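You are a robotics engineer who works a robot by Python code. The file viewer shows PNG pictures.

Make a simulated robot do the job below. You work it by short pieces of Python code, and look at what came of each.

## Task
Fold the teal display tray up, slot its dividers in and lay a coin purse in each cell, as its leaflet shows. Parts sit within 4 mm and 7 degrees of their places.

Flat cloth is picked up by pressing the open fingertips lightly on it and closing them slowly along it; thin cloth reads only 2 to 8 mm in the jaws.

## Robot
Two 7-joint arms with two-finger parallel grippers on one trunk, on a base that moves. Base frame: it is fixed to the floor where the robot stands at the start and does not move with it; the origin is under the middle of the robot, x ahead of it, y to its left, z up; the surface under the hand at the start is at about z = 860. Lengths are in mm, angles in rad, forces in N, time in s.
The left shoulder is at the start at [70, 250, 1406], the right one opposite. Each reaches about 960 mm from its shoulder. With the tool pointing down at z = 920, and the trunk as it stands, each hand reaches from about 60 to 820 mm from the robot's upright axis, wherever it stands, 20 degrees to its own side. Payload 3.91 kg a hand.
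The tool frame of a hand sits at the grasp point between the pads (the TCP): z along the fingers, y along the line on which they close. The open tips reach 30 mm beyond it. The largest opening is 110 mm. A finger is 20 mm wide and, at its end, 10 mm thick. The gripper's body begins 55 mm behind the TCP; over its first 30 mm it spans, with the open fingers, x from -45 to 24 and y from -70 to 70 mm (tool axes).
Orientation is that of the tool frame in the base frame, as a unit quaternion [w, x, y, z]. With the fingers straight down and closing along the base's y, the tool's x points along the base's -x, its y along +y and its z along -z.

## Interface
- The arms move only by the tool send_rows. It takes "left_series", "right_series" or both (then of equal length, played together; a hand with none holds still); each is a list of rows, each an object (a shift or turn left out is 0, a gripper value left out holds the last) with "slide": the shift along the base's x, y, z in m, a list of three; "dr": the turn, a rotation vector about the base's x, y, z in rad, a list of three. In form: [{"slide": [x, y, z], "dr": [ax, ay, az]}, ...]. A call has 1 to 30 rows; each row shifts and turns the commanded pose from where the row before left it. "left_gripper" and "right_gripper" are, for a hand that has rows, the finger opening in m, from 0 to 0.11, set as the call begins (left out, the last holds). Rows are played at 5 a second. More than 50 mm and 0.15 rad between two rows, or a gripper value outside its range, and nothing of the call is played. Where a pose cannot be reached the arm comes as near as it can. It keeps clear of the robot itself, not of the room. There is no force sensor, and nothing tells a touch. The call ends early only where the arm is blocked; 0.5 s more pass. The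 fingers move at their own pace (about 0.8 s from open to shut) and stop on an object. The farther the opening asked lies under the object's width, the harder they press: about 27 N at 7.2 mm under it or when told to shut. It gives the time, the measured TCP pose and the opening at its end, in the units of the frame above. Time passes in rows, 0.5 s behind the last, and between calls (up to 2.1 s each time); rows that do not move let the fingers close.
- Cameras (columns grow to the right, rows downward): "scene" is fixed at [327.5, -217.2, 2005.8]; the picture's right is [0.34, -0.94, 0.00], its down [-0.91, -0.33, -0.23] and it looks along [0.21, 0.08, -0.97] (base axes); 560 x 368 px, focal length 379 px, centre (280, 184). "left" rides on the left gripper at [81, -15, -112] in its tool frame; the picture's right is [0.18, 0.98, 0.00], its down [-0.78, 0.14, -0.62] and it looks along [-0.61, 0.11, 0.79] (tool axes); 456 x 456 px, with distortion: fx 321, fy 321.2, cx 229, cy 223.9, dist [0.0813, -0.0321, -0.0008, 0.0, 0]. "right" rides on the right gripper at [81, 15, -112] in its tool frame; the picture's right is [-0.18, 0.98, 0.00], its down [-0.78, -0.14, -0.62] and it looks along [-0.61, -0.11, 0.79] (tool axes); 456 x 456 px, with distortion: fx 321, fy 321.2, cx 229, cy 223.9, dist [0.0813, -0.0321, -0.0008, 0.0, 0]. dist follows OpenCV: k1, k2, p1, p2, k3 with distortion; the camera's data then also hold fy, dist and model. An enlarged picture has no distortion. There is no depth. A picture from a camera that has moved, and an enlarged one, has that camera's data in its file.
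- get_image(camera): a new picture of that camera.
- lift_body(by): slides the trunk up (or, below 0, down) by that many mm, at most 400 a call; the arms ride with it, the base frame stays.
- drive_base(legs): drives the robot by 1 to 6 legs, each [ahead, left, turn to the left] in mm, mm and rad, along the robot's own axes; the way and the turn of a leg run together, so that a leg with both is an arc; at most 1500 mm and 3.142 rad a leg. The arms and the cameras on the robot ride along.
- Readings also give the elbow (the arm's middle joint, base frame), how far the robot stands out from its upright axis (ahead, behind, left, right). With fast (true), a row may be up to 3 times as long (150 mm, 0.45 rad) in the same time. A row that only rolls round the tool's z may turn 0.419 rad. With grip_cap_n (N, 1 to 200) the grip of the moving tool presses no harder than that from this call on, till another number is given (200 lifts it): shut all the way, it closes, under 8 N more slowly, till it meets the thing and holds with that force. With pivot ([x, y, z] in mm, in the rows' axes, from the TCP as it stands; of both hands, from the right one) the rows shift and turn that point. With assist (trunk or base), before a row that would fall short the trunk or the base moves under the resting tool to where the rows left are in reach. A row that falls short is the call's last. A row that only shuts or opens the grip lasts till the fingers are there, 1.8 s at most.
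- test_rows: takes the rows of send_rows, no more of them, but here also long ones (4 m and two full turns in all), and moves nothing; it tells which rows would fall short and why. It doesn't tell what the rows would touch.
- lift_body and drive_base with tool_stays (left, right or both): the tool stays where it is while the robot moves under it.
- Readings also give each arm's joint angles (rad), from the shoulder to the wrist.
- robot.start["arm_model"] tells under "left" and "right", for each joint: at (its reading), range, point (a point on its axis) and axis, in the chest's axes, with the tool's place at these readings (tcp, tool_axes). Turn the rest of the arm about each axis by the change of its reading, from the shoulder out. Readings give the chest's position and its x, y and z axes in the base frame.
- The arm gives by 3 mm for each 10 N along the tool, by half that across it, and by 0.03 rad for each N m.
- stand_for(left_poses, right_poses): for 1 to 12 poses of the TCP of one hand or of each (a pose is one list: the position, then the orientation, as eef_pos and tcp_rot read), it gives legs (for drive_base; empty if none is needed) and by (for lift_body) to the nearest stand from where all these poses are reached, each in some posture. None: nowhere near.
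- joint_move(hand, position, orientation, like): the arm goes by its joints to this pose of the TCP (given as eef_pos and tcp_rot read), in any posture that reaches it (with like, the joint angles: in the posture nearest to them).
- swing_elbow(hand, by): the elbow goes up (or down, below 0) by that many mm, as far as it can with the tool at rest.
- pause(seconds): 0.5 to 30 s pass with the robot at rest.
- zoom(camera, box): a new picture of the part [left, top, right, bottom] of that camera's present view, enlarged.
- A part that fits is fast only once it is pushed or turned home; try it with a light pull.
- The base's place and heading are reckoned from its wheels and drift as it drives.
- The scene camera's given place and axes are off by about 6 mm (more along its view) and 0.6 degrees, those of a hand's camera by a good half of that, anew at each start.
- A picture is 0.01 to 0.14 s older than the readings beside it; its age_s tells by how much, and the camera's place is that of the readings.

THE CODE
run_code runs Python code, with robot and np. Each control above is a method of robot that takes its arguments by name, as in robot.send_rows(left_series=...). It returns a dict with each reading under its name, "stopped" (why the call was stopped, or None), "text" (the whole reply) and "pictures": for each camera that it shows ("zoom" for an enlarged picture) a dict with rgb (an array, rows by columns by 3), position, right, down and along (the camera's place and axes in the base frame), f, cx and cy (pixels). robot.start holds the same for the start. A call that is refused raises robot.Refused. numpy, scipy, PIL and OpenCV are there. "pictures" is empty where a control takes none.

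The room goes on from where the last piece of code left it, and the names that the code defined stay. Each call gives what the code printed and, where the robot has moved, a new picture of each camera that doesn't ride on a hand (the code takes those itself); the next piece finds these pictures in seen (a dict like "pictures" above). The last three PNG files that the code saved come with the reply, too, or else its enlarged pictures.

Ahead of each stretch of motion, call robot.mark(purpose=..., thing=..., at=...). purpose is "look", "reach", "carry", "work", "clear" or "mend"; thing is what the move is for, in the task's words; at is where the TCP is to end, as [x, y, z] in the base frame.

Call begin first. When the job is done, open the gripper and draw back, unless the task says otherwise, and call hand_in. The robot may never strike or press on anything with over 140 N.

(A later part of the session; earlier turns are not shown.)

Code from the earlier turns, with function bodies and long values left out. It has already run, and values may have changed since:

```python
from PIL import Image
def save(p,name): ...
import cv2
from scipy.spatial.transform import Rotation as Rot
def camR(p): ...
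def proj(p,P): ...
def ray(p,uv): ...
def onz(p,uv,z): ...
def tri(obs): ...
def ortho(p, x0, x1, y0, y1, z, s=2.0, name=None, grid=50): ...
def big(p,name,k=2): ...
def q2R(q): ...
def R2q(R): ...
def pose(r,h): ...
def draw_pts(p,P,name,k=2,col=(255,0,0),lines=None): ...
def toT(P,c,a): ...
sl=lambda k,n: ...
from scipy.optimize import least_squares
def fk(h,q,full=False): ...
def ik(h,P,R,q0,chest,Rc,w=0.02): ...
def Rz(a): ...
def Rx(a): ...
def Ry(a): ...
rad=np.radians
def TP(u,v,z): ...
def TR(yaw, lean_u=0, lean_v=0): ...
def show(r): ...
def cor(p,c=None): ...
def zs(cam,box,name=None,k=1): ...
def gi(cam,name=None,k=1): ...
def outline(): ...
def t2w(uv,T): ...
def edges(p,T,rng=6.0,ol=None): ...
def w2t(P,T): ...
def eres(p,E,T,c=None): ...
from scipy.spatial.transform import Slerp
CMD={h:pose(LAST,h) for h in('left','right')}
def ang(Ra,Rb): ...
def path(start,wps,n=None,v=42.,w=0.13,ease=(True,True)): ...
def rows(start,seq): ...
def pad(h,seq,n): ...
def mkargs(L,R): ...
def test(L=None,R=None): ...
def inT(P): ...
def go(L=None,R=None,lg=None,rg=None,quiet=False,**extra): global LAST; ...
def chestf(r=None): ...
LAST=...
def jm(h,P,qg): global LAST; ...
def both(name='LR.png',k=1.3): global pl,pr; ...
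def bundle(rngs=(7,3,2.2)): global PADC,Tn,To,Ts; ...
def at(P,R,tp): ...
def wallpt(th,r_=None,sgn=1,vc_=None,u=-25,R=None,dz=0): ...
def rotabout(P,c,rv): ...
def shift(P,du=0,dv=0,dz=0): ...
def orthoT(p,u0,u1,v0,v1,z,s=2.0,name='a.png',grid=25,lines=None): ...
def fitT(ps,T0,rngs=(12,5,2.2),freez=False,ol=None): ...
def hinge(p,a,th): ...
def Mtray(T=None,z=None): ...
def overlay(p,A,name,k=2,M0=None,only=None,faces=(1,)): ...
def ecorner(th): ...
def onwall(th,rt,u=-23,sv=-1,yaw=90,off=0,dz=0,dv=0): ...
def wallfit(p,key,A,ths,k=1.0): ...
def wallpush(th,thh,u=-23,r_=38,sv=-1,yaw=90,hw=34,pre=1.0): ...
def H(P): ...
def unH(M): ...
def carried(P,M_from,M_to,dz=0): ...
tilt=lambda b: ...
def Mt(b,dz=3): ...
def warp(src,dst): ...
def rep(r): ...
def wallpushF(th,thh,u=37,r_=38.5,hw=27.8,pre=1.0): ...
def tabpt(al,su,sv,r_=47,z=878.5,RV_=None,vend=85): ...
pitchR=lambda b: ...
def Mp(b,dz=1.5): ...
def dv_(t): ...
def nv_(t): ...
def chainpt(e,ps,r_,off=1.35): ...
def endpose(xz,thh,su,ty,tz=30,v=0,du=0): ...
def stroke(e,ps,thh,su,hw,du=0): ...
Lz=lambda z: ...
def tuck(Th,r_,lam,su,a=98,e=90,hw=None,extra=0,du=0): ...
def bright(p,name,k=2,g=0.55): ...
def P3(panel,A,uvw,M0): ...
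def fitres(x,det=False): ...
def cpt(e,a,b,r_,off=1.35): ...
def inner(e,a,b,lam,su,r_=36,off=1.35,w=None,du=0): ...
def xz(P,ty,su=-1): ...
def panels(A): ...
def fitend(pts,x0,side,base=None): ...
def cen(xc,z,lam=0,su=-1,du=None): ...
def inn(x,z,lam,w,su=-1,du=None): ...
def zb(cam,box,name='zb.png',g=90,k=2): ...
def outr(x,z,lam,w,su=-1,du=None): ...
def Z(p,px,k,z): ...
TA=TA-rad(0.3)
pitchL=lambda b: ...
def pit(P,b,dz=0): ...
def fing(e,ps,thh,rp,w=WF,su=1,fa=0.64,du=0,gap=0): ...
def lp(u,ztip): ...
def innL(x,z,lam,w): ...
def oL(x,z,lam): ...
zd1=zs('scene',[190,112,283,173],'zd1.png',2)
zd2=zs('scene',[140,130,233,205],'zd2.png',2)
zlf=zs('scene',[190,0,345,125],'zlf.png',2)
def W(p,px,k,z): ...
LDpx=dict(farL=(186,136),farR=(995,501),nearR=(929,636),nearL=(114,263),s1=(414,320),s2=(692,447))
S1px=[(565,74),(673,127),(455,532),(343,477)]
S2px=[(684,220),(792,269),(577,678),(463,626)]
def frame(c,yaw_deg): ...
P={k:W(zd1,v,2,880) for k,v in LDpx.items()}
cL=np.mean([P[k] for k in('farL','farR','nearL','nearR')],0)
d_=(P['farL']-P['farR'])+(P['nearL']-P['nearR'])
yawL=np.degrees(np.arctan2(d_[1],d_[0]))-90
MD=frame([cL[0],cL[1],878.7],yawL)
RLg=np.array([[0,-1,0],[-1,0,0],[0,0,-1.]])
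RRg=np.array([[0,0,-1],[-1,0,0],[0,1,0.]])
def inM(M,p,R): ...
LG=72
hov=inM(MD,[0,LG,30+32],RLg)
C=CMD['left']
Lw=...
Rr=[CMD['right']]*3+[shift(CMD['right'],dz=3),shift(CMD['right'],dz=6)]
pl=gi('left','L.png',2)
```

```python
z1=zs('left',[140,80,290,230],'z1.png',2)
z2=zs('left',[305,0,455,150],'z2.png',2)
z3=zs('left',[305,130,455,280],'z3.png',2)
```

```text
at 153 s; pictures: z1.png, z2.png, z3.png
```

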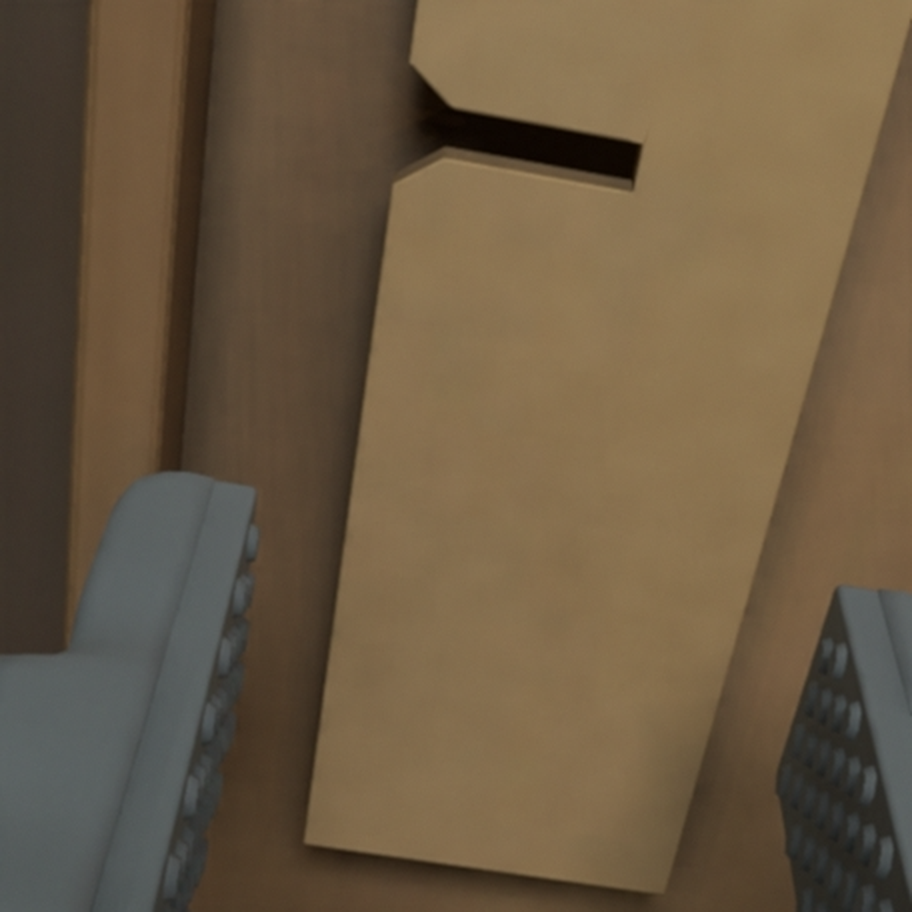

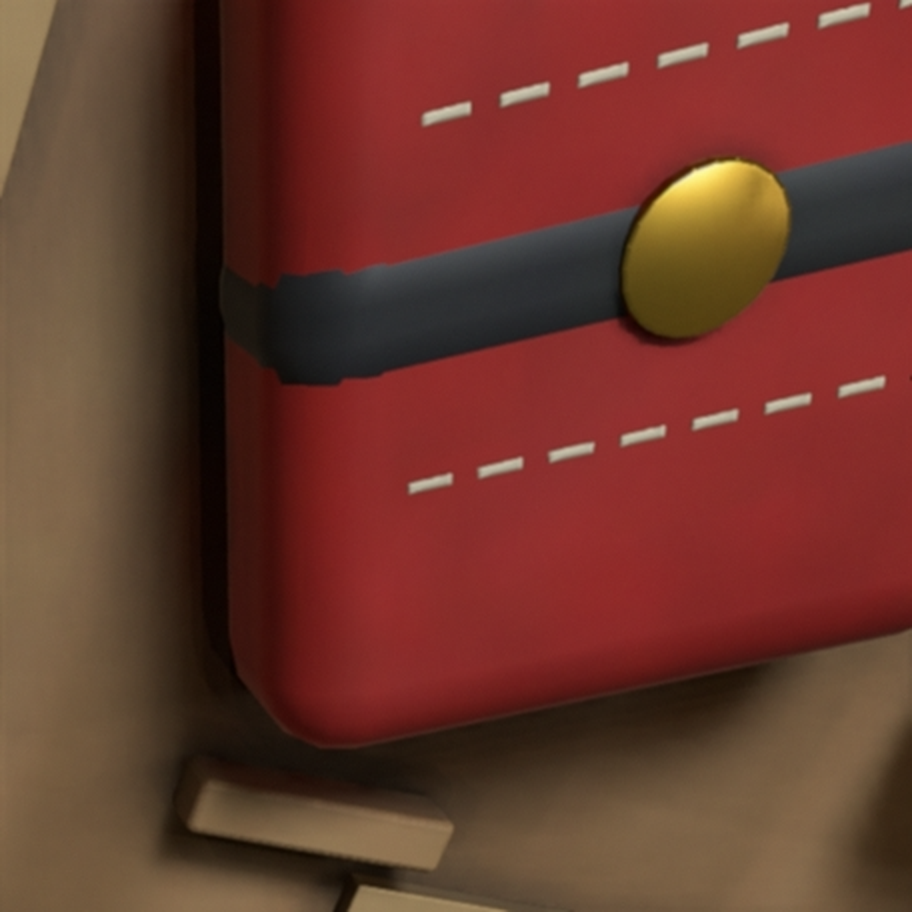

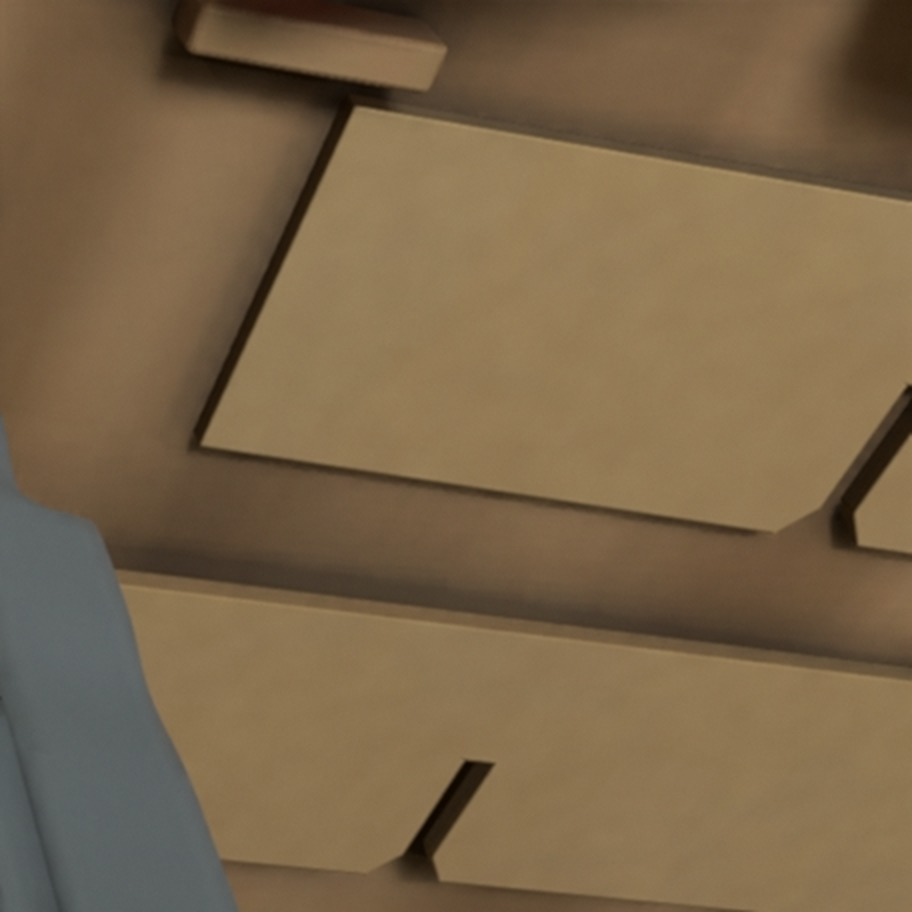

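```python
def T2(a,pa,ka,b,pb,kb):
    X,res=tri([(cor(a),np.array(pa,float)/ka),(cor(b),np.array(pb,float)/kb)]); return X,round(res[0]*2,1)
print('long farL',T2(z1,(305,844),2,zd1,(186,136),2))
print('long nearL',T2(z1,(665,893),2,zd1,(114,263),2))
print('long slot end',T2(z1,(637,167),2,zd1,(414,320),2))
print('S2 far right',T2(z3,(355,106),2,zd2,(792,269),2))
print('S2 far left',T2(z3,(201,445),2,zd2,(684,220),2))
print('S1 slot end',T2(z3,(480,762),2,zd2,(509,300),2))
print('block corner',T2(z2,(190,830),2,zd1,(287,486),2), T2(z2,(433,869),2,zd1,(247,568),2))
print('stitch ends',T2(z2,(409,489),2,zd1,(398,518),2),T2(z2,(423,121),2,zd1,(492,521),2))
print('button',T2(z2,(706,248),2,zd1,(438,591),2))
```

```text
long farL (array([692.7, 157. , 889.3]), np.float64(1.2))
long nearL (array([654.6, 162. , 887.2]), np.float64(0.9))
long slot end (array([665.9,  83.7, 890.2]), np.float64(2.8))
S2 far right (array([596.8, 105.3, 877.7]), np.float64(1.6))
S2 far left (array([600.4, 143.6, 878.3]), np.float64(1.6))
S1 slot end (array([556.4, 183.9, 881. ]), np.float64(0.2))
block corner (array([615.2,  99.7, 881.6]), np.float64(1.8)) (array([591.7, 102. , 879.6]), np.float64(2.4))
stitch ends (array([612.7,  66.4, 896.8]), np.float64(3.2)) (array([619.7,  44. , 896.2]), np.float64(3.8))
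button (array([598. ,  49.9, 896.3]), np.float64(3.3))
at 153 s; pictures: none, as the robot has not moved
```

```python
def sizez(ph,hp,psn,sp,k=2):
    def f(x):
        z=x[0]; a=np.array([W(ph,p_,k,z) for p_ in hp])[:,:2]; b=np.array([W(psn,p_,2,z) for p_ in sp])[:,:2]
        b0=b-b.mean(0); b0=b0@Rz(x[1])[:2,:2].T
        return (a-a.mean(0)-b0).ravel()
    s=least_squares(f,[880,0]); z=s.x[0]
    a=np.array([W(ph,p_,k,z) for p_ in hp]); b=np.array([W(psn,p_,2,z) for p_ in sp])
    print('z',round(z,1),'rot',round(np.degrees(s.x[1]),2),'res',np.round(s.fun,1),'offset hand-scene',(a-b).mean(0)); return a
a=sizez(z1,[(305,844),(665,893),(637,167),(411,62),(394,185)],zd1,[(186,136),(114,263),(414,320),(467,262),(431,245)]); print(a)
a=sizez(z3,[(355,106),(201,445),(777,533),(858,547),(910,386)],zd2,[(792,269),(684,220),(581,404),(563,435),(634,440)]); print(a)
for z in (875,880,885):
    print(z,'fence top inner',W(z1,(188,0),2,z),W(z1,(160,470),2,z),'foot',W(z1,(216,0),2,z),W(z1,(183,470),2,z),'div far edge',W(z1,(305,844),2,z),W(z1,(394,185),2,z))
print(cor(z1)['position'])
```

```text
z 878.9 rot 0.18 res [ 0.4  0.2 -0.3 -0.3 -0.1  0.1  0.1  0.1 -0.1 -0.1] offset hand-scene [-3.8  3.4 -0. ]
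[[693.1 164.5 878.9]
 [653.1 168.1 878.9]
 [665.2  88.8 878.9]
 [685.   81.7 878.9]
 [686.   92.1 878.9]]
z 873.0 rot 0.16 res [-0.1 -0.5  0.   0.6 -0.4 -0.1  0.8 -0.3 -0.3  0.3] offset hand-scene [-3.1  2.6  0. ]
[[594.6 108.2 873. ]
 [598.2 147.9 873. ]
 [530.5 154.3 873. ]
 [520.5 155.5 873. ]
 [525.4 134.4 873. ]]
875 fence top inner [704.   79.3 875. ] [707.9 122.9 875. ] foot [701.6  79.1 875. ] [705.7 122.7 875. ] div far edge [693.4 167.5 875. ] [686.2  93.4 875. ]
880 fence top inner [703.3  78.  880. ] [707.1 120.3 880. ] foot [701.   77.8 880. ] [704.9 120.2 880. ] div far edge [693.  163.6 880. ] [686.   91.7 880. ]
885 fence top inner [702.5  76.7 885. ] [706.2 117.8 885. ] foot [700.3  76.5 885. ] [704.1 117.6 885. ] div far edge [692.6 159.8 885. ] [685.8  90.  885. ]
[ 678.4   33.9 1049.8]
at 153 s; pictures: none, as the robot has not moved
```

```python
def toolpt(p,px,k,h,x0=10):
    Pm=pose(LAST,h); q=cor(p); d=ray(q,np.array(px,float)/k); o=Pm[1].T@(q['position']-Pm[0]); dd=Pm[1].T@d; return o+(x0-o[0])/dd[0]*dd
print(toolpt(z1,(256,487),2,'left'),toolpt(z1,(838,588),2,'left'))
MD=frame([661.5,48.2,877.6],-5.6)
GL=inM(MD,[0,LG,30-3.6],RLg); print(GL[0])
def hframe(c,yaw,tilt):
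    M=np.eye(4); M[:3,:3]=Rz(TA+rad(yaw))@Ry(-rad(tilt)); M[:3,3]=c; return M
MH=hframe(TP(30,-20,1000),-45,48)
DW=40.0; DG=22
GR=inM(MH,[DW/2-DG+30,0,0],RRg); PR=inM(MH,[DW/2+30+30,0,0],RRg)
C=CMD['right']
Rw=path(C,[(C[0]-C[1][:,2]*30,C[1]),(C[0]-C[1][:,2]*62,C[1]),PR],v=40)
print(inT(GR[0]),inT(PR[0]),len(Rw))
test(R=Rw+path(PR,[GR]))
HL=inM(MH,[0,LG,30-3.6],RLg); print(inT(HL[0]))
Lw=path(CMD['left'],[GL]); L2=path(GL,[shift(GL,dz=30),shift(GL,dz=75,du=-40,dv=-15),HL])
test(L=Lw+L2)
```

```text
[ 10.  -22.8  31.2] [10.  24.  30.3]
[668.5 119.9 904. ]
[  16.8   -6.8 1020.8] [  -7.9   17.9 1059.5] 12
16 rows: every row is in reach
[  94.8   17.  1017.7]
15 rows: every row is in reach
at 153 s; pictures: scene
```

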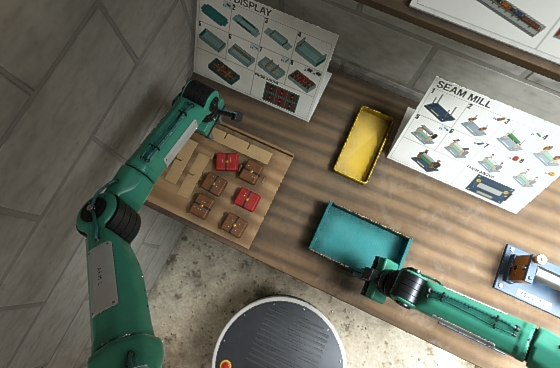

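```python
robot.mark(purpose='reach',thing='long divider',at=[float(x) for x in GL[0]])
go(L=path(CMD['left'],[GL],n=4))
pl=gi('left','L.png',2)
z4=zs('left',[140,110,300,270],'z4.png',2)
```

```text
left uvz [541.3 122.2 905.3] err uvz [-0.1  0.8  1.3] rot err deg(u,v,z) [ 0.2 -0.2  0.2] open 45.8 q [ 0.8  0.7 -0.9  0.9  1.1 -1.3  1.6]
right uvz [-36.6 -76.3 902.3] err uvz [1.  0.4 0.1] rot err deg(u,v,z) [-0.2  0.2 -0.1] open 2.3 q [ 1.2  0.5 -2.1  1.8  1.1 -0.6 -0.1]
t 154.5 stopped None chest [-21.8, -342.1, 1405.8] [-26.5, -343.4, -0.084]
cam-tcp diff (base) [-0.5  0.3 -0.8] [ 1.   1.  -0.2]
at 155 s; pictures: scene, L.png, z4.png
```

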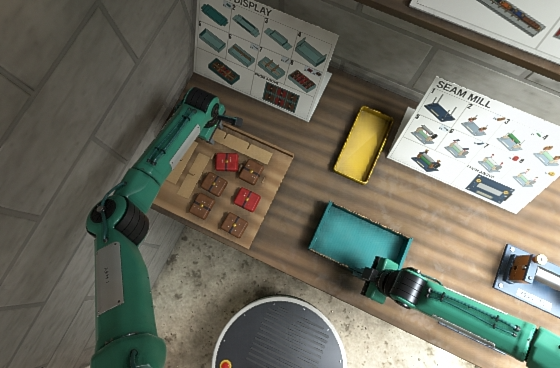

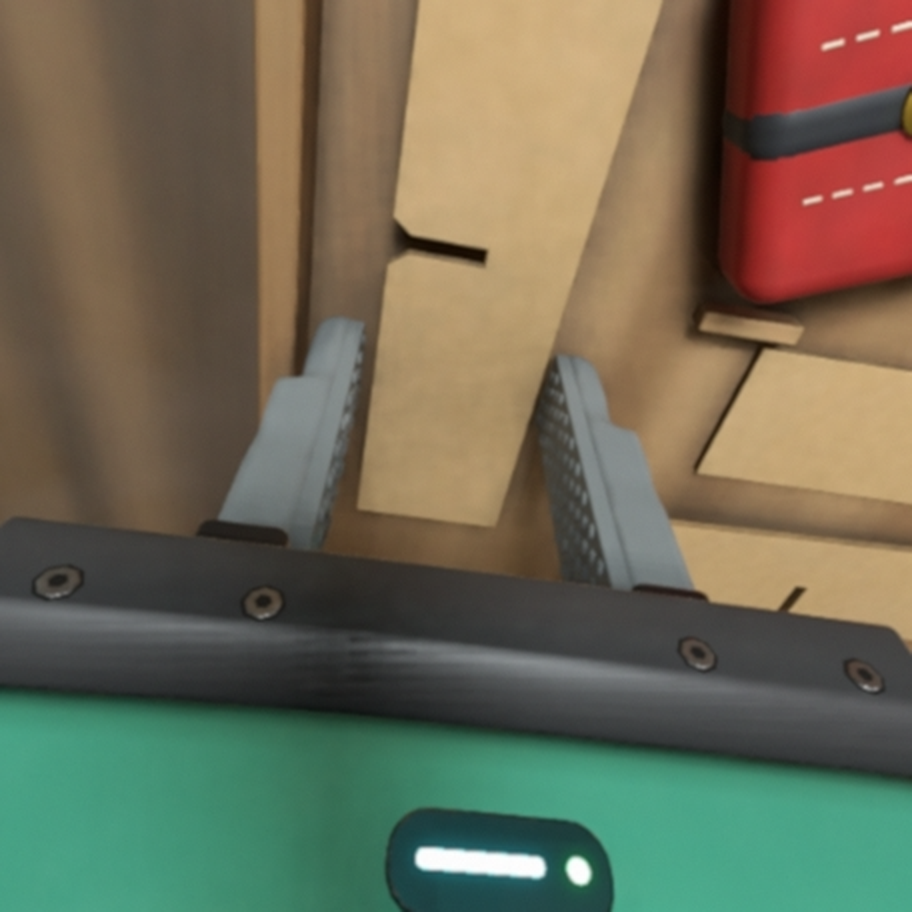

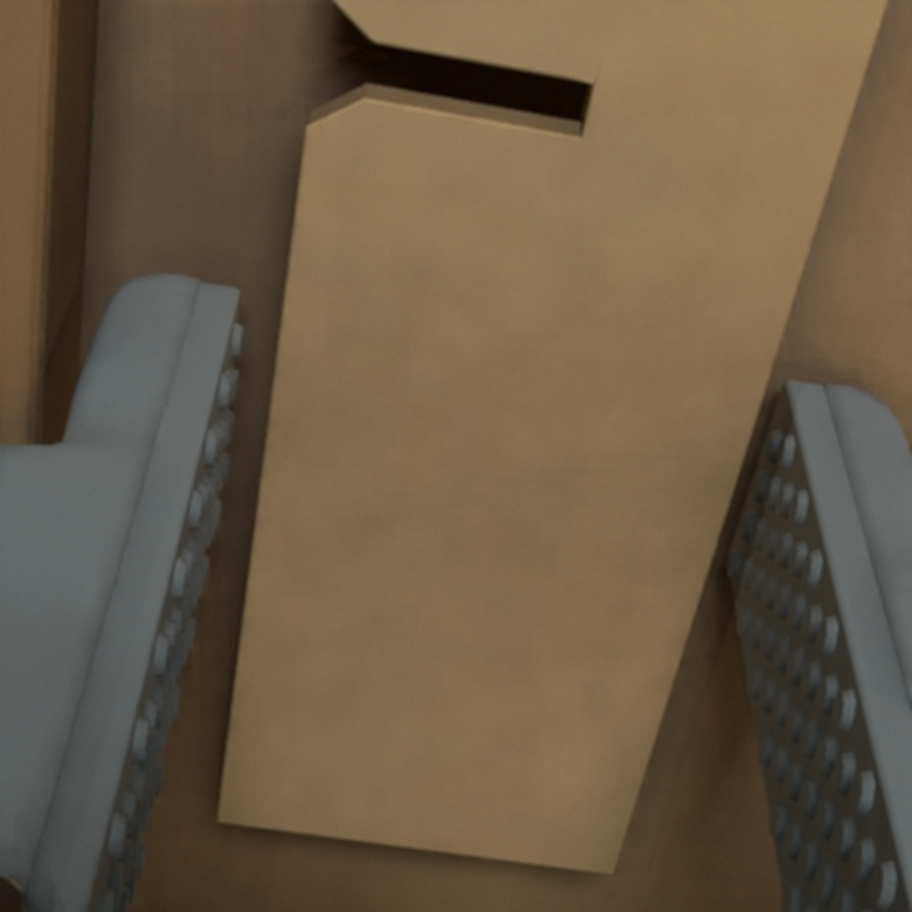

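```python
p4=[(219,822),(613,873),(588,110),(306,126),(366,97)]; p1=[(305,844),(665,893),(637,167),(394,185),(444,157)]
for a,b in zip(p4,p1): print(T2(z4,a,2,z1,b,2))
print('S2',T2(pl,(762,346),2,z3,(355,106),2),T2(pl,(699,470),2,z3,(201,445),2))
print('stitch',T2(pl,(803,203),2,z2,(409,489),2),T2(pl,(822,47),2,z2,(423,121),2))
print('block',T2(pl,(699,331),2,z2,(190,830),2))
# size-based: same sizes in both hand pictures
def f(x):
    a=np.array([W(z4,p_,2,x[0]) for p_ in p4])[:,:2]; b=np.array([W(z1,p_,2,x[0]) for p_ in p1])[:,:2]
    return ((a-a.mean(0))-(b-b.mean(0))@Rz(x[1])[:2,:2].T).ravel()
s=least_squares(f,[880,0]); print(s.x,s.fun)
for z in (876,879,882): a=[W(z4,p_,2,z) for p_ in p4]; print(z,np.linalg.norm(a[0]-a[1]),np.linalg.norm(a[0]-a[2]))
print(cor(z4)['position'],LAST['left_eef_pos'])
```

```text
(array([692.1, 161.2, 883.4]), np.float64(1.3))
(array([653.5, 162.7, 885.8]), np.float64(1.2))
(array([665.3,  85.6, 888.7]), np.float64(1.4))
(array([685.5,  92.4, 878.6]), np.float64(1.1))
(array([681.2,  89.2, 880. ]), np.float64(1.4))
S2 (array([596.3, 106.2, 877. ]), np.float64(0.7)) (array([600.2, 143.4, 879. ]), np.float64(1.7))
stitch (array([616.4,  65.8, 906.1]), np.float64(0.3)) (array([623.3,  45.1, 907.1]), np.float64(0.1))
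block (array([618.2,  97. , 890.2]), np.float64(0.6))
[884.7  -0. ] [-0.1  0.   0.1 -0.  -0.1  0.   0.1 -0.1 -0.1  0. ]
876 41.242444357813376 83.14341226665458
879 40.34700533229311 81.33823662253982
882 39.45156630677284 79.53306097842507
[ 675.1   37.  1014.2] [669.3, 119.7, 905.3]
at 155 s; pictures: none, as the robot has not moved
```

```python
G2=shift(CMD['left'],dv=-1.3,dz=-1.0)
robot.mark(purpose='reach',thing='long divider',at=[float(x) for x in G2[0]])
go(L=[G2,G2,G2],lg=0,grip_cap_n=15)
zg=zs('left',[140,110,300,270],'z4.png',2)
```

```text
left uvz [541.8 121.3 903.7] err uvz [0.4 1.1 0.7] rot err deg(u,v,z) [ 0.1 -0.2  0.2] open 39.2 q [ 0.8  0.8 -0.9  0.9  1.1 -1.3  1.6]
right uvz [-36.7 -76.4 902.3] err uvz [0.9 0.3 0.1] rot err deg(u,v,z) [-0.2  0.2 -0.1] open 2.3 q [ 1.2  0.5 -2.1  1.8  1.1 -0.6 -0.1]
t 155.4 stopped None chest [-22.1, -342.2, 1405.8] [-26.5, -343.4, -0.084]
cam-tcp diff (base) [-0.1  0.4 -0.6] [ 1.   1.1 -0.3]
at 155 s; pictures: scene, z4.png
```

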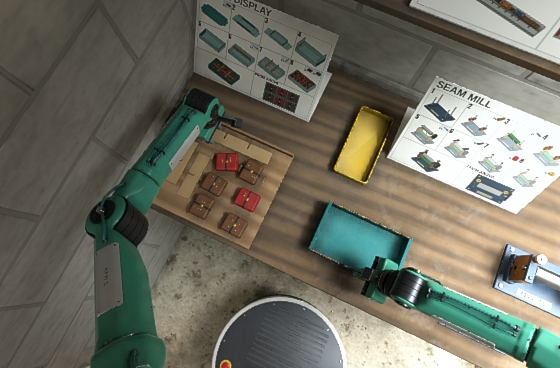

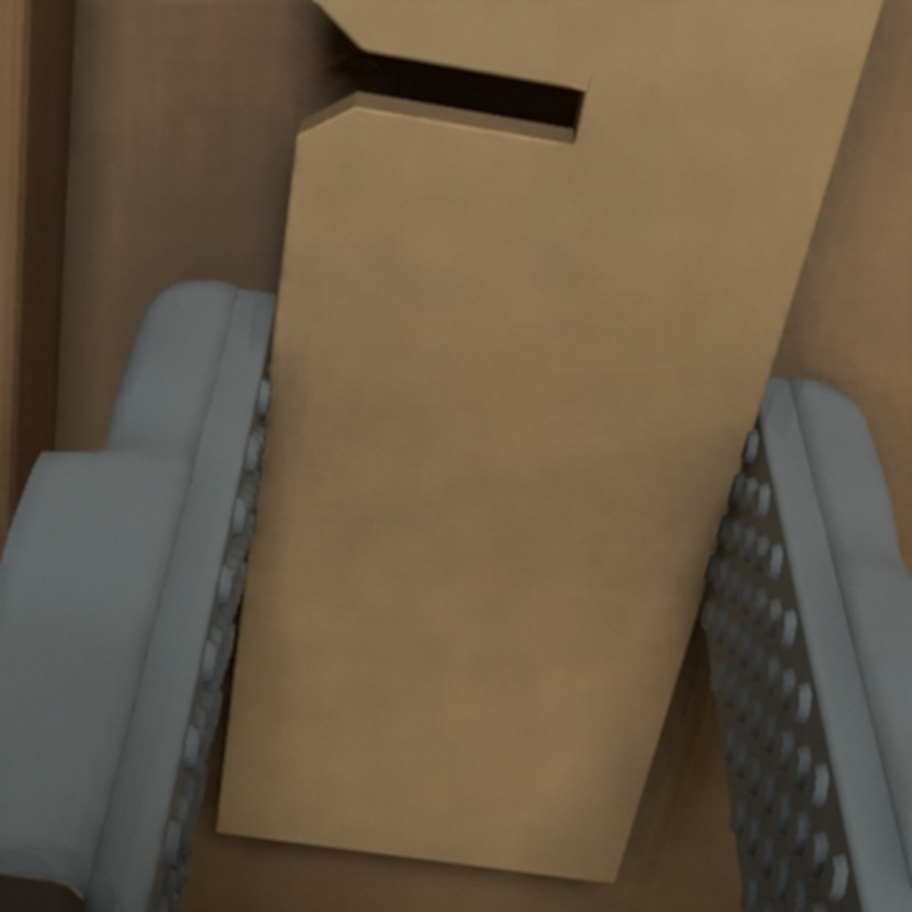

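```python
def toolray(p,px,k,h):
    Pm=pose(LAST,h); q=cor(p); d=ray(q,np.array(px,float)/k); return Pm[1].T@(q['position']-Pm[0]),Pm[1].T@d
def tz(p,px,k,h,z):
    o,d=toolray(p,px,k,h); return o+(z-o[2])/d[2]*d
for z in (23,25,27): print(z,[tz(zg,px,2,'left',z) for px in [(218,832),(615,882),(582,116)]])
G=CMD['left']
HL=inM(MH,[0,LG,26],RLg)
mid=(0.55*G[0]+0.45*HL[0]+[0,0,30],Slerp([0,1],Rot.from_matrix([G[1],HL[1]]))(0.5).as_matrix())
Lw=path(G,[shift(G,dz=25),shift(G,dz=60,du=-22,dv=-8),mid,HL],v=45)
C=CMD['right']
Rw=[C,C]+path(C,[(C[0]-C[1][:,2]*30,C[1]),(C[0]-C[1][:,2]*62,C[1]),PR],v=42,w=0.14)
print(len(Lw),len(Rw)); test(L=Lw,R=Rw)
```

```text
23 [array([-46.6, -18.7,  23. ]), array([-46.2,  21.2,  23. ]), array([31.2,  1.4, 23. ])]
25 [array([-48.6, -18.8,  25. ]), array([-48.2,  21.7,  25. ]), array([30.4,  1.6, 25. ])]
27 [array([-50.5, -18.9,  27. ]), array([-50.1,  22.2,  27. ]), array([29.7,  1.9, 27. ])]
14 13
14 rows: every row is in reach
at 155 s; pictures: scene
```

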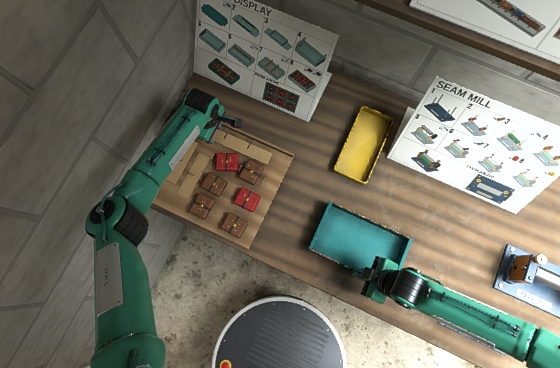

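```python
HL=inM(MH,[0,LG,24.3],RLg)
Lw=path(G,[shift(G,dz=25),shift(G,dz=60,du=-22,dv=-8),mid,HL],n=18)
robot.mark(purpose='carry',thing='long divider',at=[float(x) for x in HL[0]])
go(L=Lw,R=Rw,rg=24)
both('LR.png')
zsn=zs('scene',[270,170,450,310],'sz.png',1.5)
```

```text
left uvz [  93.3   19.1 1016.8] err uvz [-0.4  1.   0.5] rot err deg(u,v,z) [ 0.2 -0.2  0.1] open 39.1 q [ 0.5  0.7 -1.   2.   0.6 -0.9  1.8]
right uvz [  -6.5   18.  1058. ] err uvz [ 1.3  0.1 -1.5] rot err deg(u,v,z) [0.1 0.  0.2] open 24.3 q [ 1.4  0.4 -1.9  1.4  2.3 -1.1 -0.1]
t 160.2 stopped None chest [-21.9, -343.3, 1406.3] [-26.5, -343.4, -0.084]
cam-tcp diff (base) [ 0.6  1.1 -1.5] [0.5 0.  0.1]
at 160 s; pictures: scene, LR.png, sz.png
```

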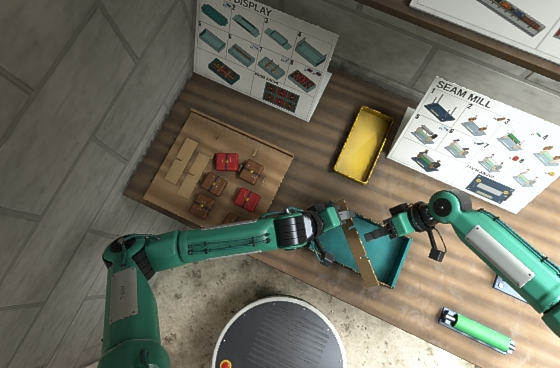

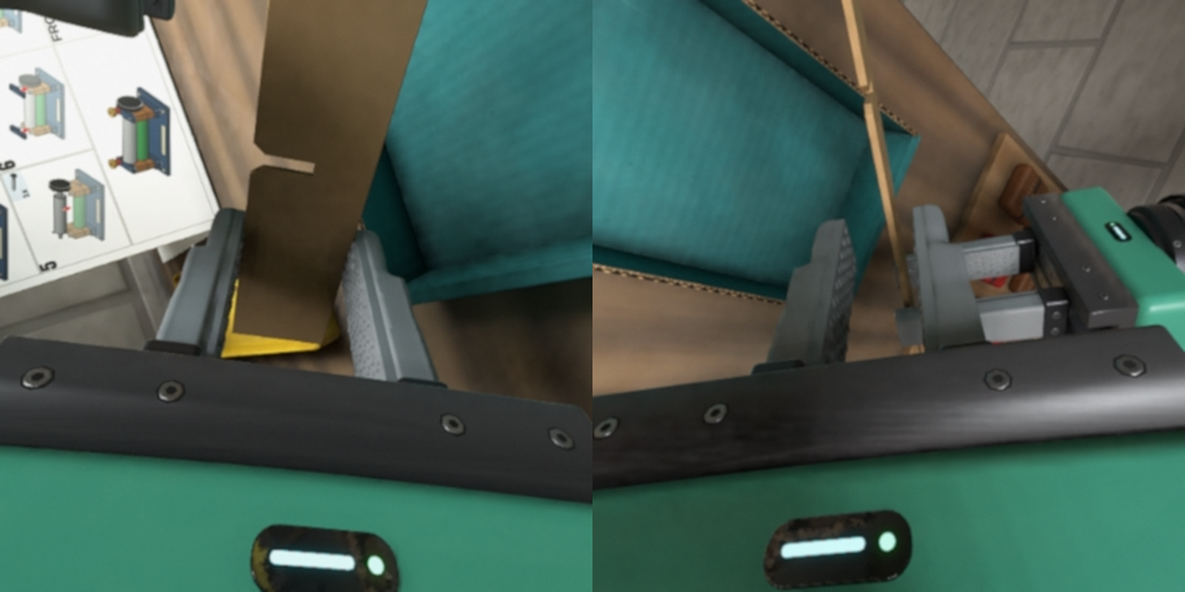

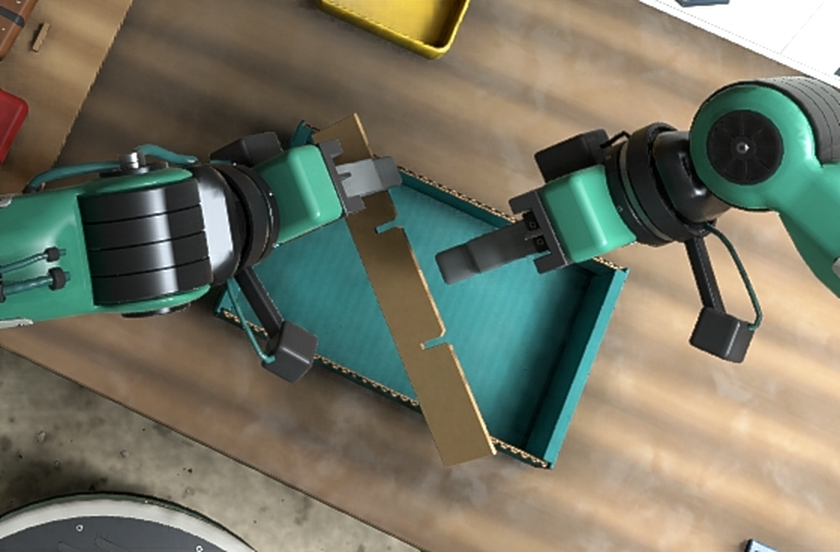

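```python
DL=237.5; DT=2.7
def divpoly(L,slots,side):
    # w,l ; slots open on +w (side=1) or -w (side=-1)
    h=DW/2; pts=[(-h*side,-L/2),(-h*side,L/2),(h*side,L/2)]
    for s_ in sorted(slots,reverse=True):
        pts+=[(h*side,s_+5.2),((h-3.5)*side,s_+1.9),(-0.7*side,s_+1.9),(-0.7*side,s_-1.9),((h-3.5)*side,s_-1.9),(h*side,s_-5.2)]
    pts+=[(h*side,-L/2)]
    return np.array([[a,b,0] for a,b in pts],float)
PL_=divpoly(DL,[-40.6,40.6],1); PS_=divpoly(147,[0],-1)
def ovd(p,items,name,k=2,im=None,step=3):
    q=cor(p)
    if im is None: im=cv2.resize(np.asarray(p['rgb']).astype(np.uint8),None,fx=k,fy=k,interpolation=cv2.INTER_CUBIC)
    for M,poly in items:
        for sg in (1,-1):
            P=poly+[0,0,sg*DT/2]; P=np.concatenate([np.linspace(P[i],P[(i+1)%len(P)],max(2,int(np.linalg.norm(P[i]-P[(i+1)%len(P)])/step))) for i in range(len(P))])
            uv=proj(q,P@M[:3,:3].T+M[:3,3])*k-.5
            for u,v in uv:
                if abs(u)<5000 and abs(v)<5000: cv2.circle(im,(int(round(u)),int(round(v))),1,(255,0,0) if sg>0 else (0,0,255),-1)
    if name: Image.fromarray(im).save(name)
    return im
zr=zs('right',[120,0,340,290]); zl=zs('left',[120,0,340,290])
a=ovd(zl,[(MH,PL_)],None); b=ovd(zr,[(MH,PL_)],'b.png')
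Image.fromarray(a).save('a.png')
```

```text
at 160 s; pictures: b.png, a.png
```

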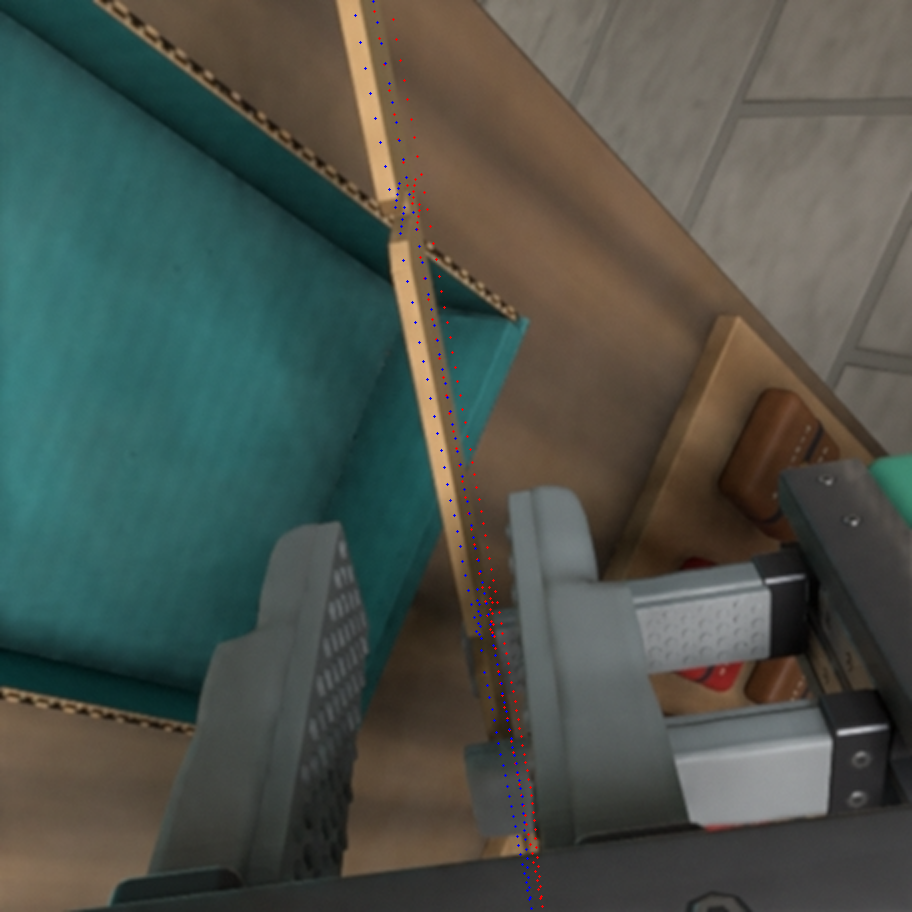

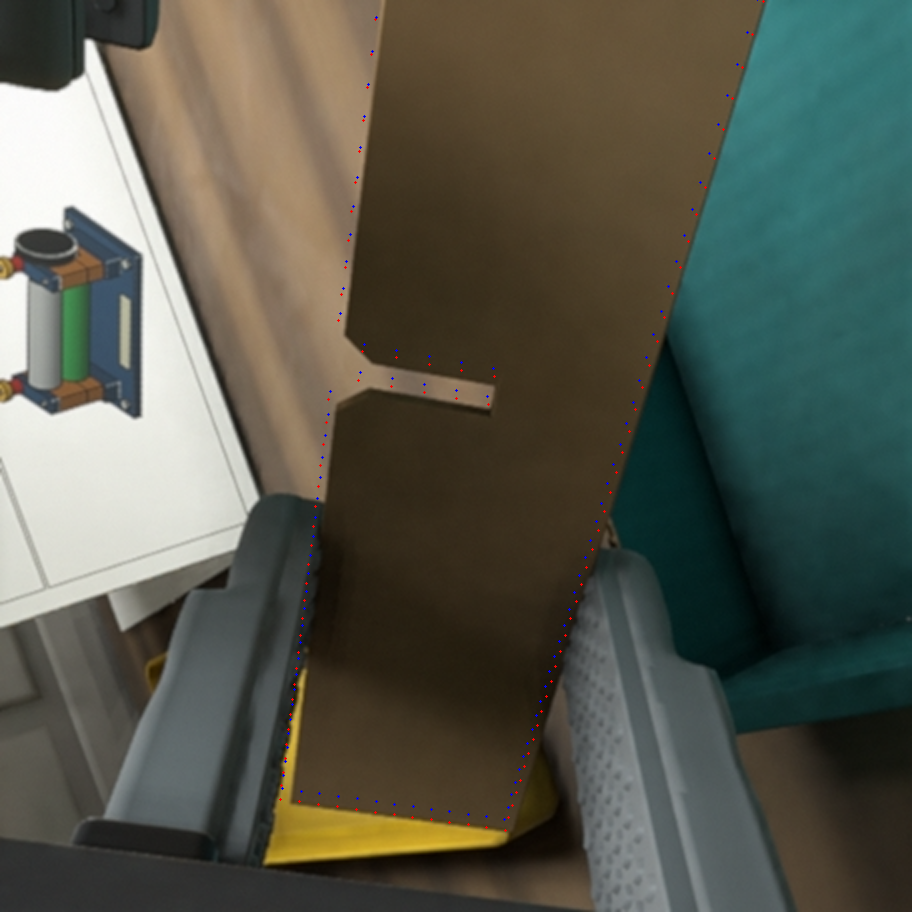

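```python
GR=inM(MH,[DW/2-DG+30,1.5,-1.0],RRg)
robot.mark(purpose='reach',thing='long divider',at=[float(x) for x in GR[0]])
go(R=path(CMD['right'],[GR],n=4),quiet=True)
zr=zs('right',[150,40,320,290],'b.png',2)
o,d=toolray(zr,(456,456),2,'right'); print(o)
zl=zs('left',[120,0,340,290],'a.png',1.5)
```

```text
[  79.7   13.8 -110.8]
at 162 s; pictures: scene, b.png, a.png
```

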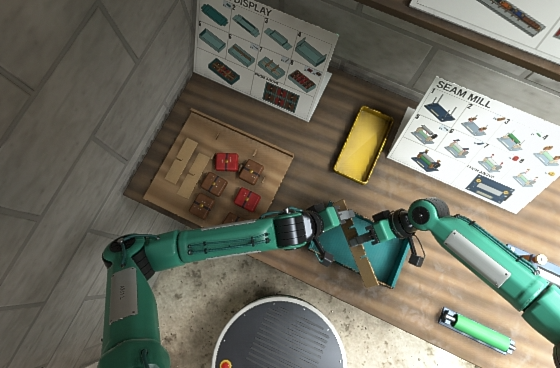

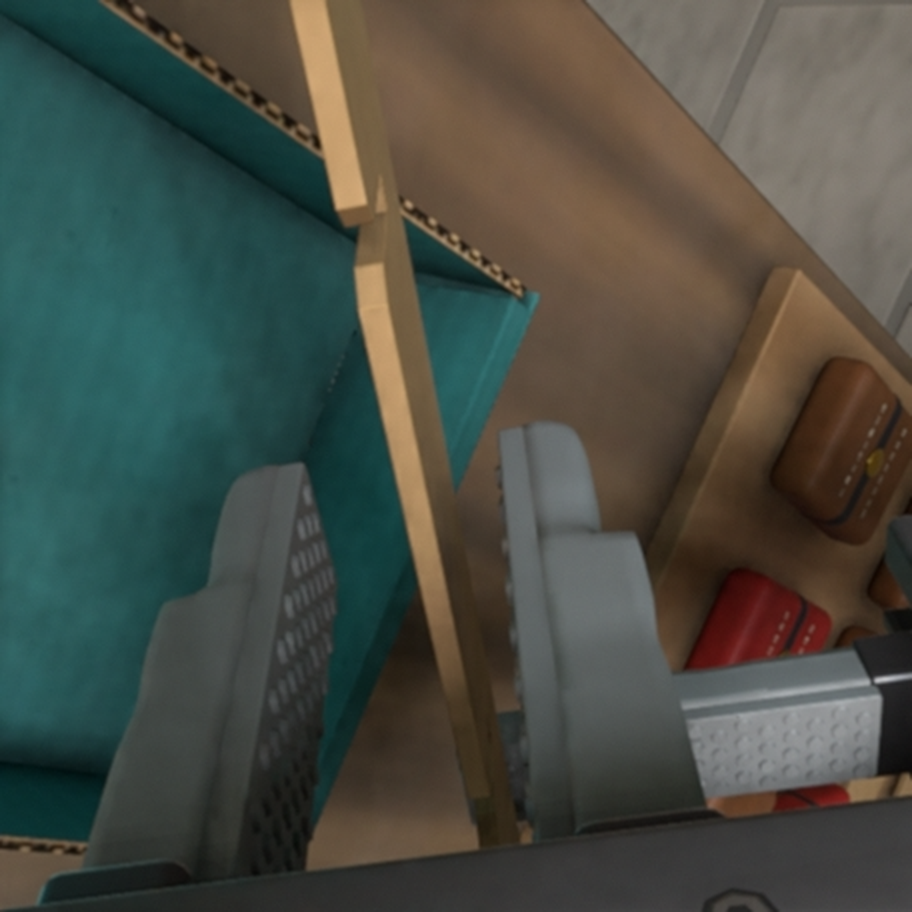

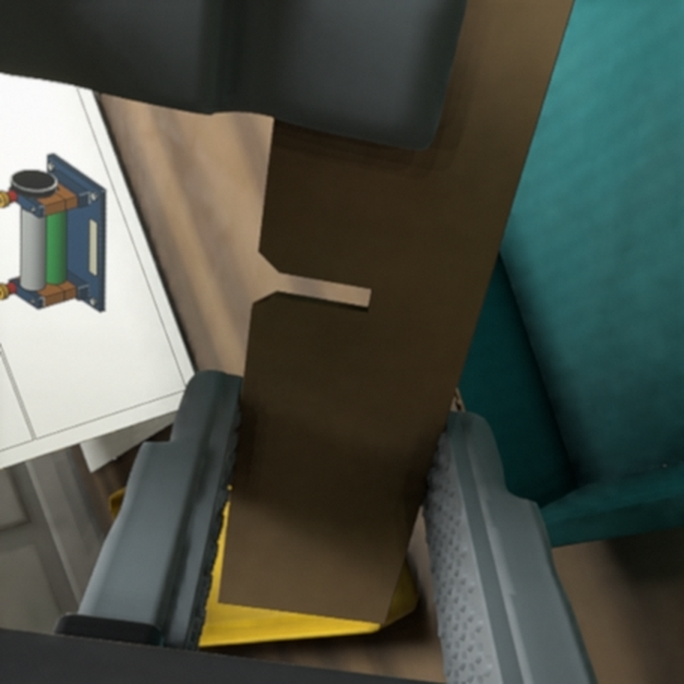

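```python
pts=[tz(zr,px,2,'right',8) for px in [(357,267),(384,262),(336,212),(367,205),(471,797),(487,796)]]
print(pts)
print(toolpt(zr,(304,463),2,'right'),toolpt(zr,(501,431),2,'right'))
yoff=np.mean([pts[0][1],pts[1][1],pts[4][1],pts[5][1]])-(toolpt(zr,(304,463),2,'right')[1]+toolpt(zr,(501,431),2,'right')[1])/2
print(yoff)
C=CMD['right']; G2=(C[0]+C[1][:,1]*float(np.clip(yoff,-3,3)),C[1])
go(R=[G2,G2,G2],rg=0,grip_cap_n=200)
zr=zs('right',[150,40,320,290],'b.png',1.5)
zl=zs('left',[120,0,340,290],'a.png',1.5)
```

```text
[array([39.9, -0.9,  8. ]), array([39.9,  1.9,  8. ]), array([45.6, -1.7,  8. ]), array([45.7,  1.4,  8. ]), array([-34.7,  -1.4,   8. ]), array([-34.9,   0.8,   8. ])]
[ 10.  -15.4  26.9] [10.  10.2 26.7]
2.7411406056844254
left uvz [  93.9   18.2 1016.7] err uvz [0.3 0.1 0.4] rot err deg(u,v,z) [ 0.2 -0.3  0.1] open 39.2 q [ 0.5  0.7 -1.   2.   0.6 -0.9  1.8]
right uvz [  18.1   -5.3 1020.2] err uvz [-0.6  1.3 -1.8] rot err deg(u,v,z) [0.  0.1 0.3] open 2.6 q [ 1.4  0.4 -1.9  1.4  2.2 -1.  -0. ]
t 162.7 stopped None chest [-21.1, -341.5, 1404.6] [-26.5, -343.4, -0.084]
cam-tcp diff (base) [0.6 0.2 0.2] [-0.6  1.7  1.1]
at 163 s; pictures: scene, b.png, a.png
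```

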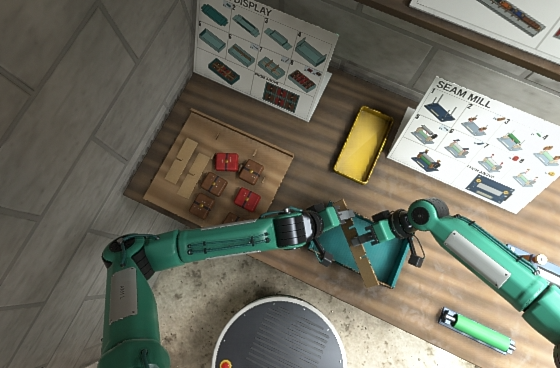

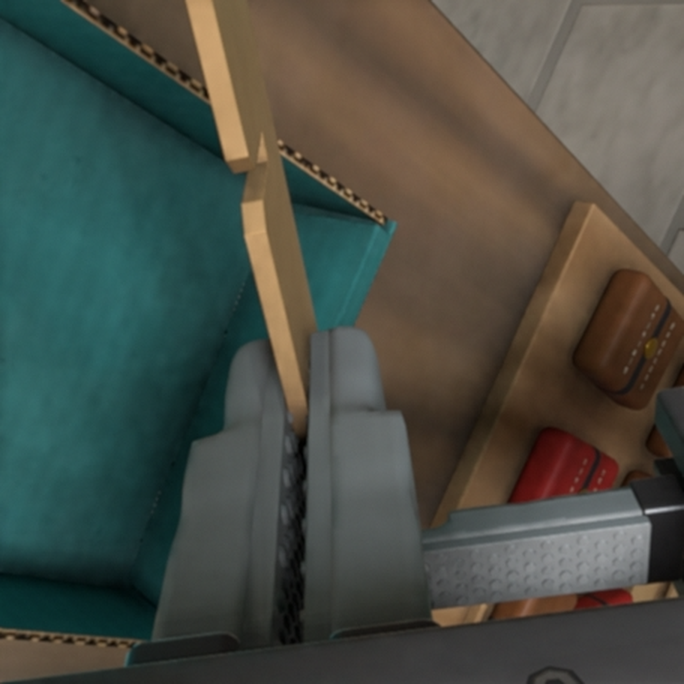

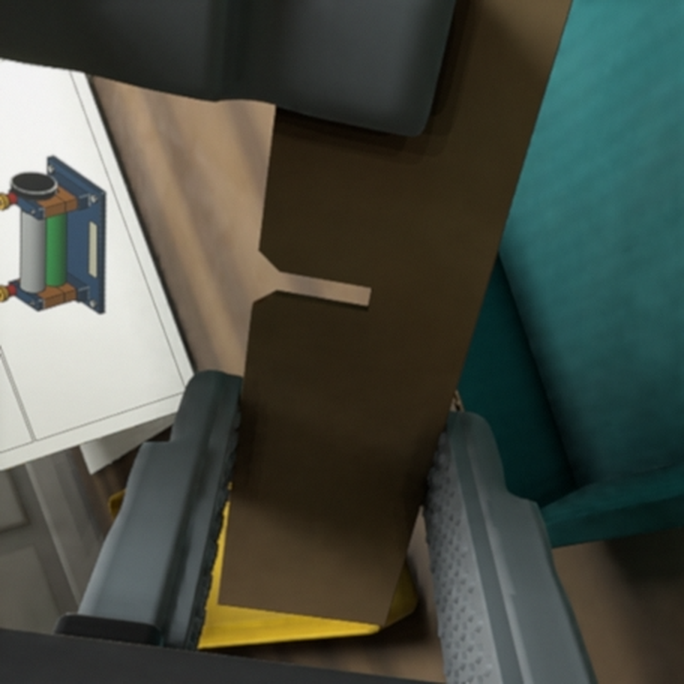

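```python
# in-hand pose of the divider (divider frame -> right tool)
GIN=np.eye(4); GIN[:3,:3]=RRg; GIN[:3,3]=[DW/2-DG+30,1.5,0]
def holdR(M,G=None): return unH(M@(GIN if G is None else G))
def upframe(u,v,zc,yaw): return hframe(TP(u,v,zc),yaw,90)
MHov=upframe(-0.5,0,940,0); PH=holdR(MHov); print(inT(PH[0]),np.abs(PH[1]-TR(90)).max())
C=CMD['right']
Rw=[C,C,C,C]+path(C,[PH],n=11)
# short divider S2 from the hand picture
a=np.array([W(z3,p_,2,875) for p_ in [(355,106),(201,445),(777,533),(858,547),(910,386)]]); print(a)
b=np.array([W(zd2,v,2,875) for v in S2px]); off=(a[0]-b[1]+a[1]-b[0])/2; print('off',off)
cS2=b.mean(0)+off; d_=(b[0]-b[3])+(b[1]-b[2]); yS2=np.degrees(np.arctan2(d_[1],d_[0]))
b=np.array([W(zd2,v,2,875) for v in S1px]); cS1=b.mean(0)+off; d_=(b[0]-b[3])+(b[1]-b[2]); yS1=np.degrees(np.arctan2(d_[1],d_[0]))
print(cS2,yS2,cS1,yS1)
MS2=frame([cS2[0],cS2[1],873.6],yS2-90); MS1=frame([cS1[0],cS1[1],873.6],yS1-90)
LS=42
hov=inM(MS2,[0,LS,30+33],RLg)
CL=CMD['left']
Lw=[CL]+path(CL,[(CL[0]-CL[1][:,2]*22,CL[1]),(CL[0]-CL[1][:,2]*45+[10,25,0],CL[1]),(TP(380,20,1030),TR(15,15)),(hov[0]+[-3,-12,22],hov[1]),hov],v=46,w=0.14)
print(len(Lw),len(Rw)); test(L=Lw,R=Rw)
```

```text
[  1.  -0. 968.] 2.220446049250313e-16
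[[595.5 107.3 875. ]
 [599.1 146.5 875. ]
 [532.2 152.9 875. ]
 [522.3 154.1 875. ]
 [527.1 133.2 875. ]]
off [-1.7  2.3  0. ]
[524.7 133.7 875. ] -5.303321357149621 [556.1 187.9 875. ] -5.147347036440409
15 15
15 rows: every row is in reach
at 163 s; pictures: scene
```

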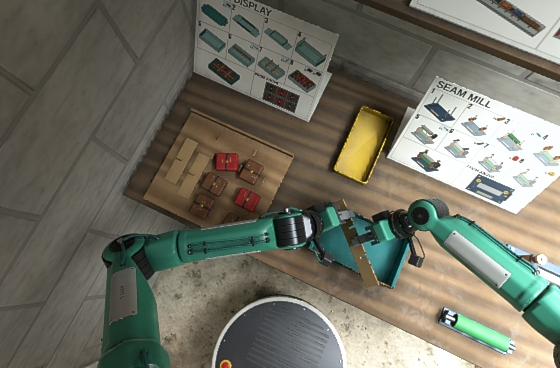

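```python
def handpts(P,w):
    pts=[]
    for sy in(-1,1):
        for z in np.linspace(30,-55,9):
            for x in(-10,10):
                for y in (w/2,w/2+(10 if z>3 else 14)): pts.append((x,sy*y,z))
    for x in(-45,-10,24):
        for y in np.linspace(-70,70,7):
            for z in(-55,-85): pts.append((x,y,z))
    return P[0]+np.array(pts)@P[1].T
def divpts(PR_,L,G=None):
    M=H(PR_)@np.linalg.inv(GIN if G is None else G); g=np.array([[w,l,0] for w in np.linspace(-20,20,5) for l in np.linspace(-L/2,L/2,30)]); return g@M[:3,:3].T+M[:3,3]
from scipy.spatial.distance import cdist
Lw=[CL]+Lw; Rw=[C]+Rw
print([round(cdist(handpts(l,47),divpts(r_,DL)).min()) for l,r_ in zip(Lw,Rw)])
print([round(divpts(r_,DL)[:,2].min()) for r_ in Rw])
robot.mark(purpose='carry',thing='long divider',at=[float(x) for x in PH[0]])
go(L=Lw,R=Rw,lg=47)
both('LR.png')
zsn=zs('scene',[290,190,430,300],'sz.png',2)
```

```text
[5, 5, 11, 39, 59, 77, 98, 126, 159, 196, 234, 272, 303, 331, 348, 354]
[986, 986, 986, 986, 986, 982, 973, 962, 953, 945, 938, 932, 927, 923, 921, 920]
left uvz [541.4  20.7 937.5] err uvz [0.7 1.7 0.9] rot err deg(u,v,z) [0.1 0.1 0.1] open 47.4 q [ 0.8  1.1 -1.1  1.4  1.3 -1.2  0.3]
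right uvz [  1.3  -0.5 966.8] err uvz [ 0.3 -0.5 -1.2] rot err deg(u,v,z) [ 0.2 -0.1  0.3] open 2.5 q [ 1.5  0.2 -2.2  1.6  1.5 -0.9 -0.1]
t 167.2 stopped None chest [-21.6, -340.6, 1406.5] [-26.5, -343.4, -0.084]
cam-tcp diff (base) [-0.9  0.6 -1.1] [1.6 1.8 0.1]
at 167 s; pictures: scene, LR.png, sz.png
```

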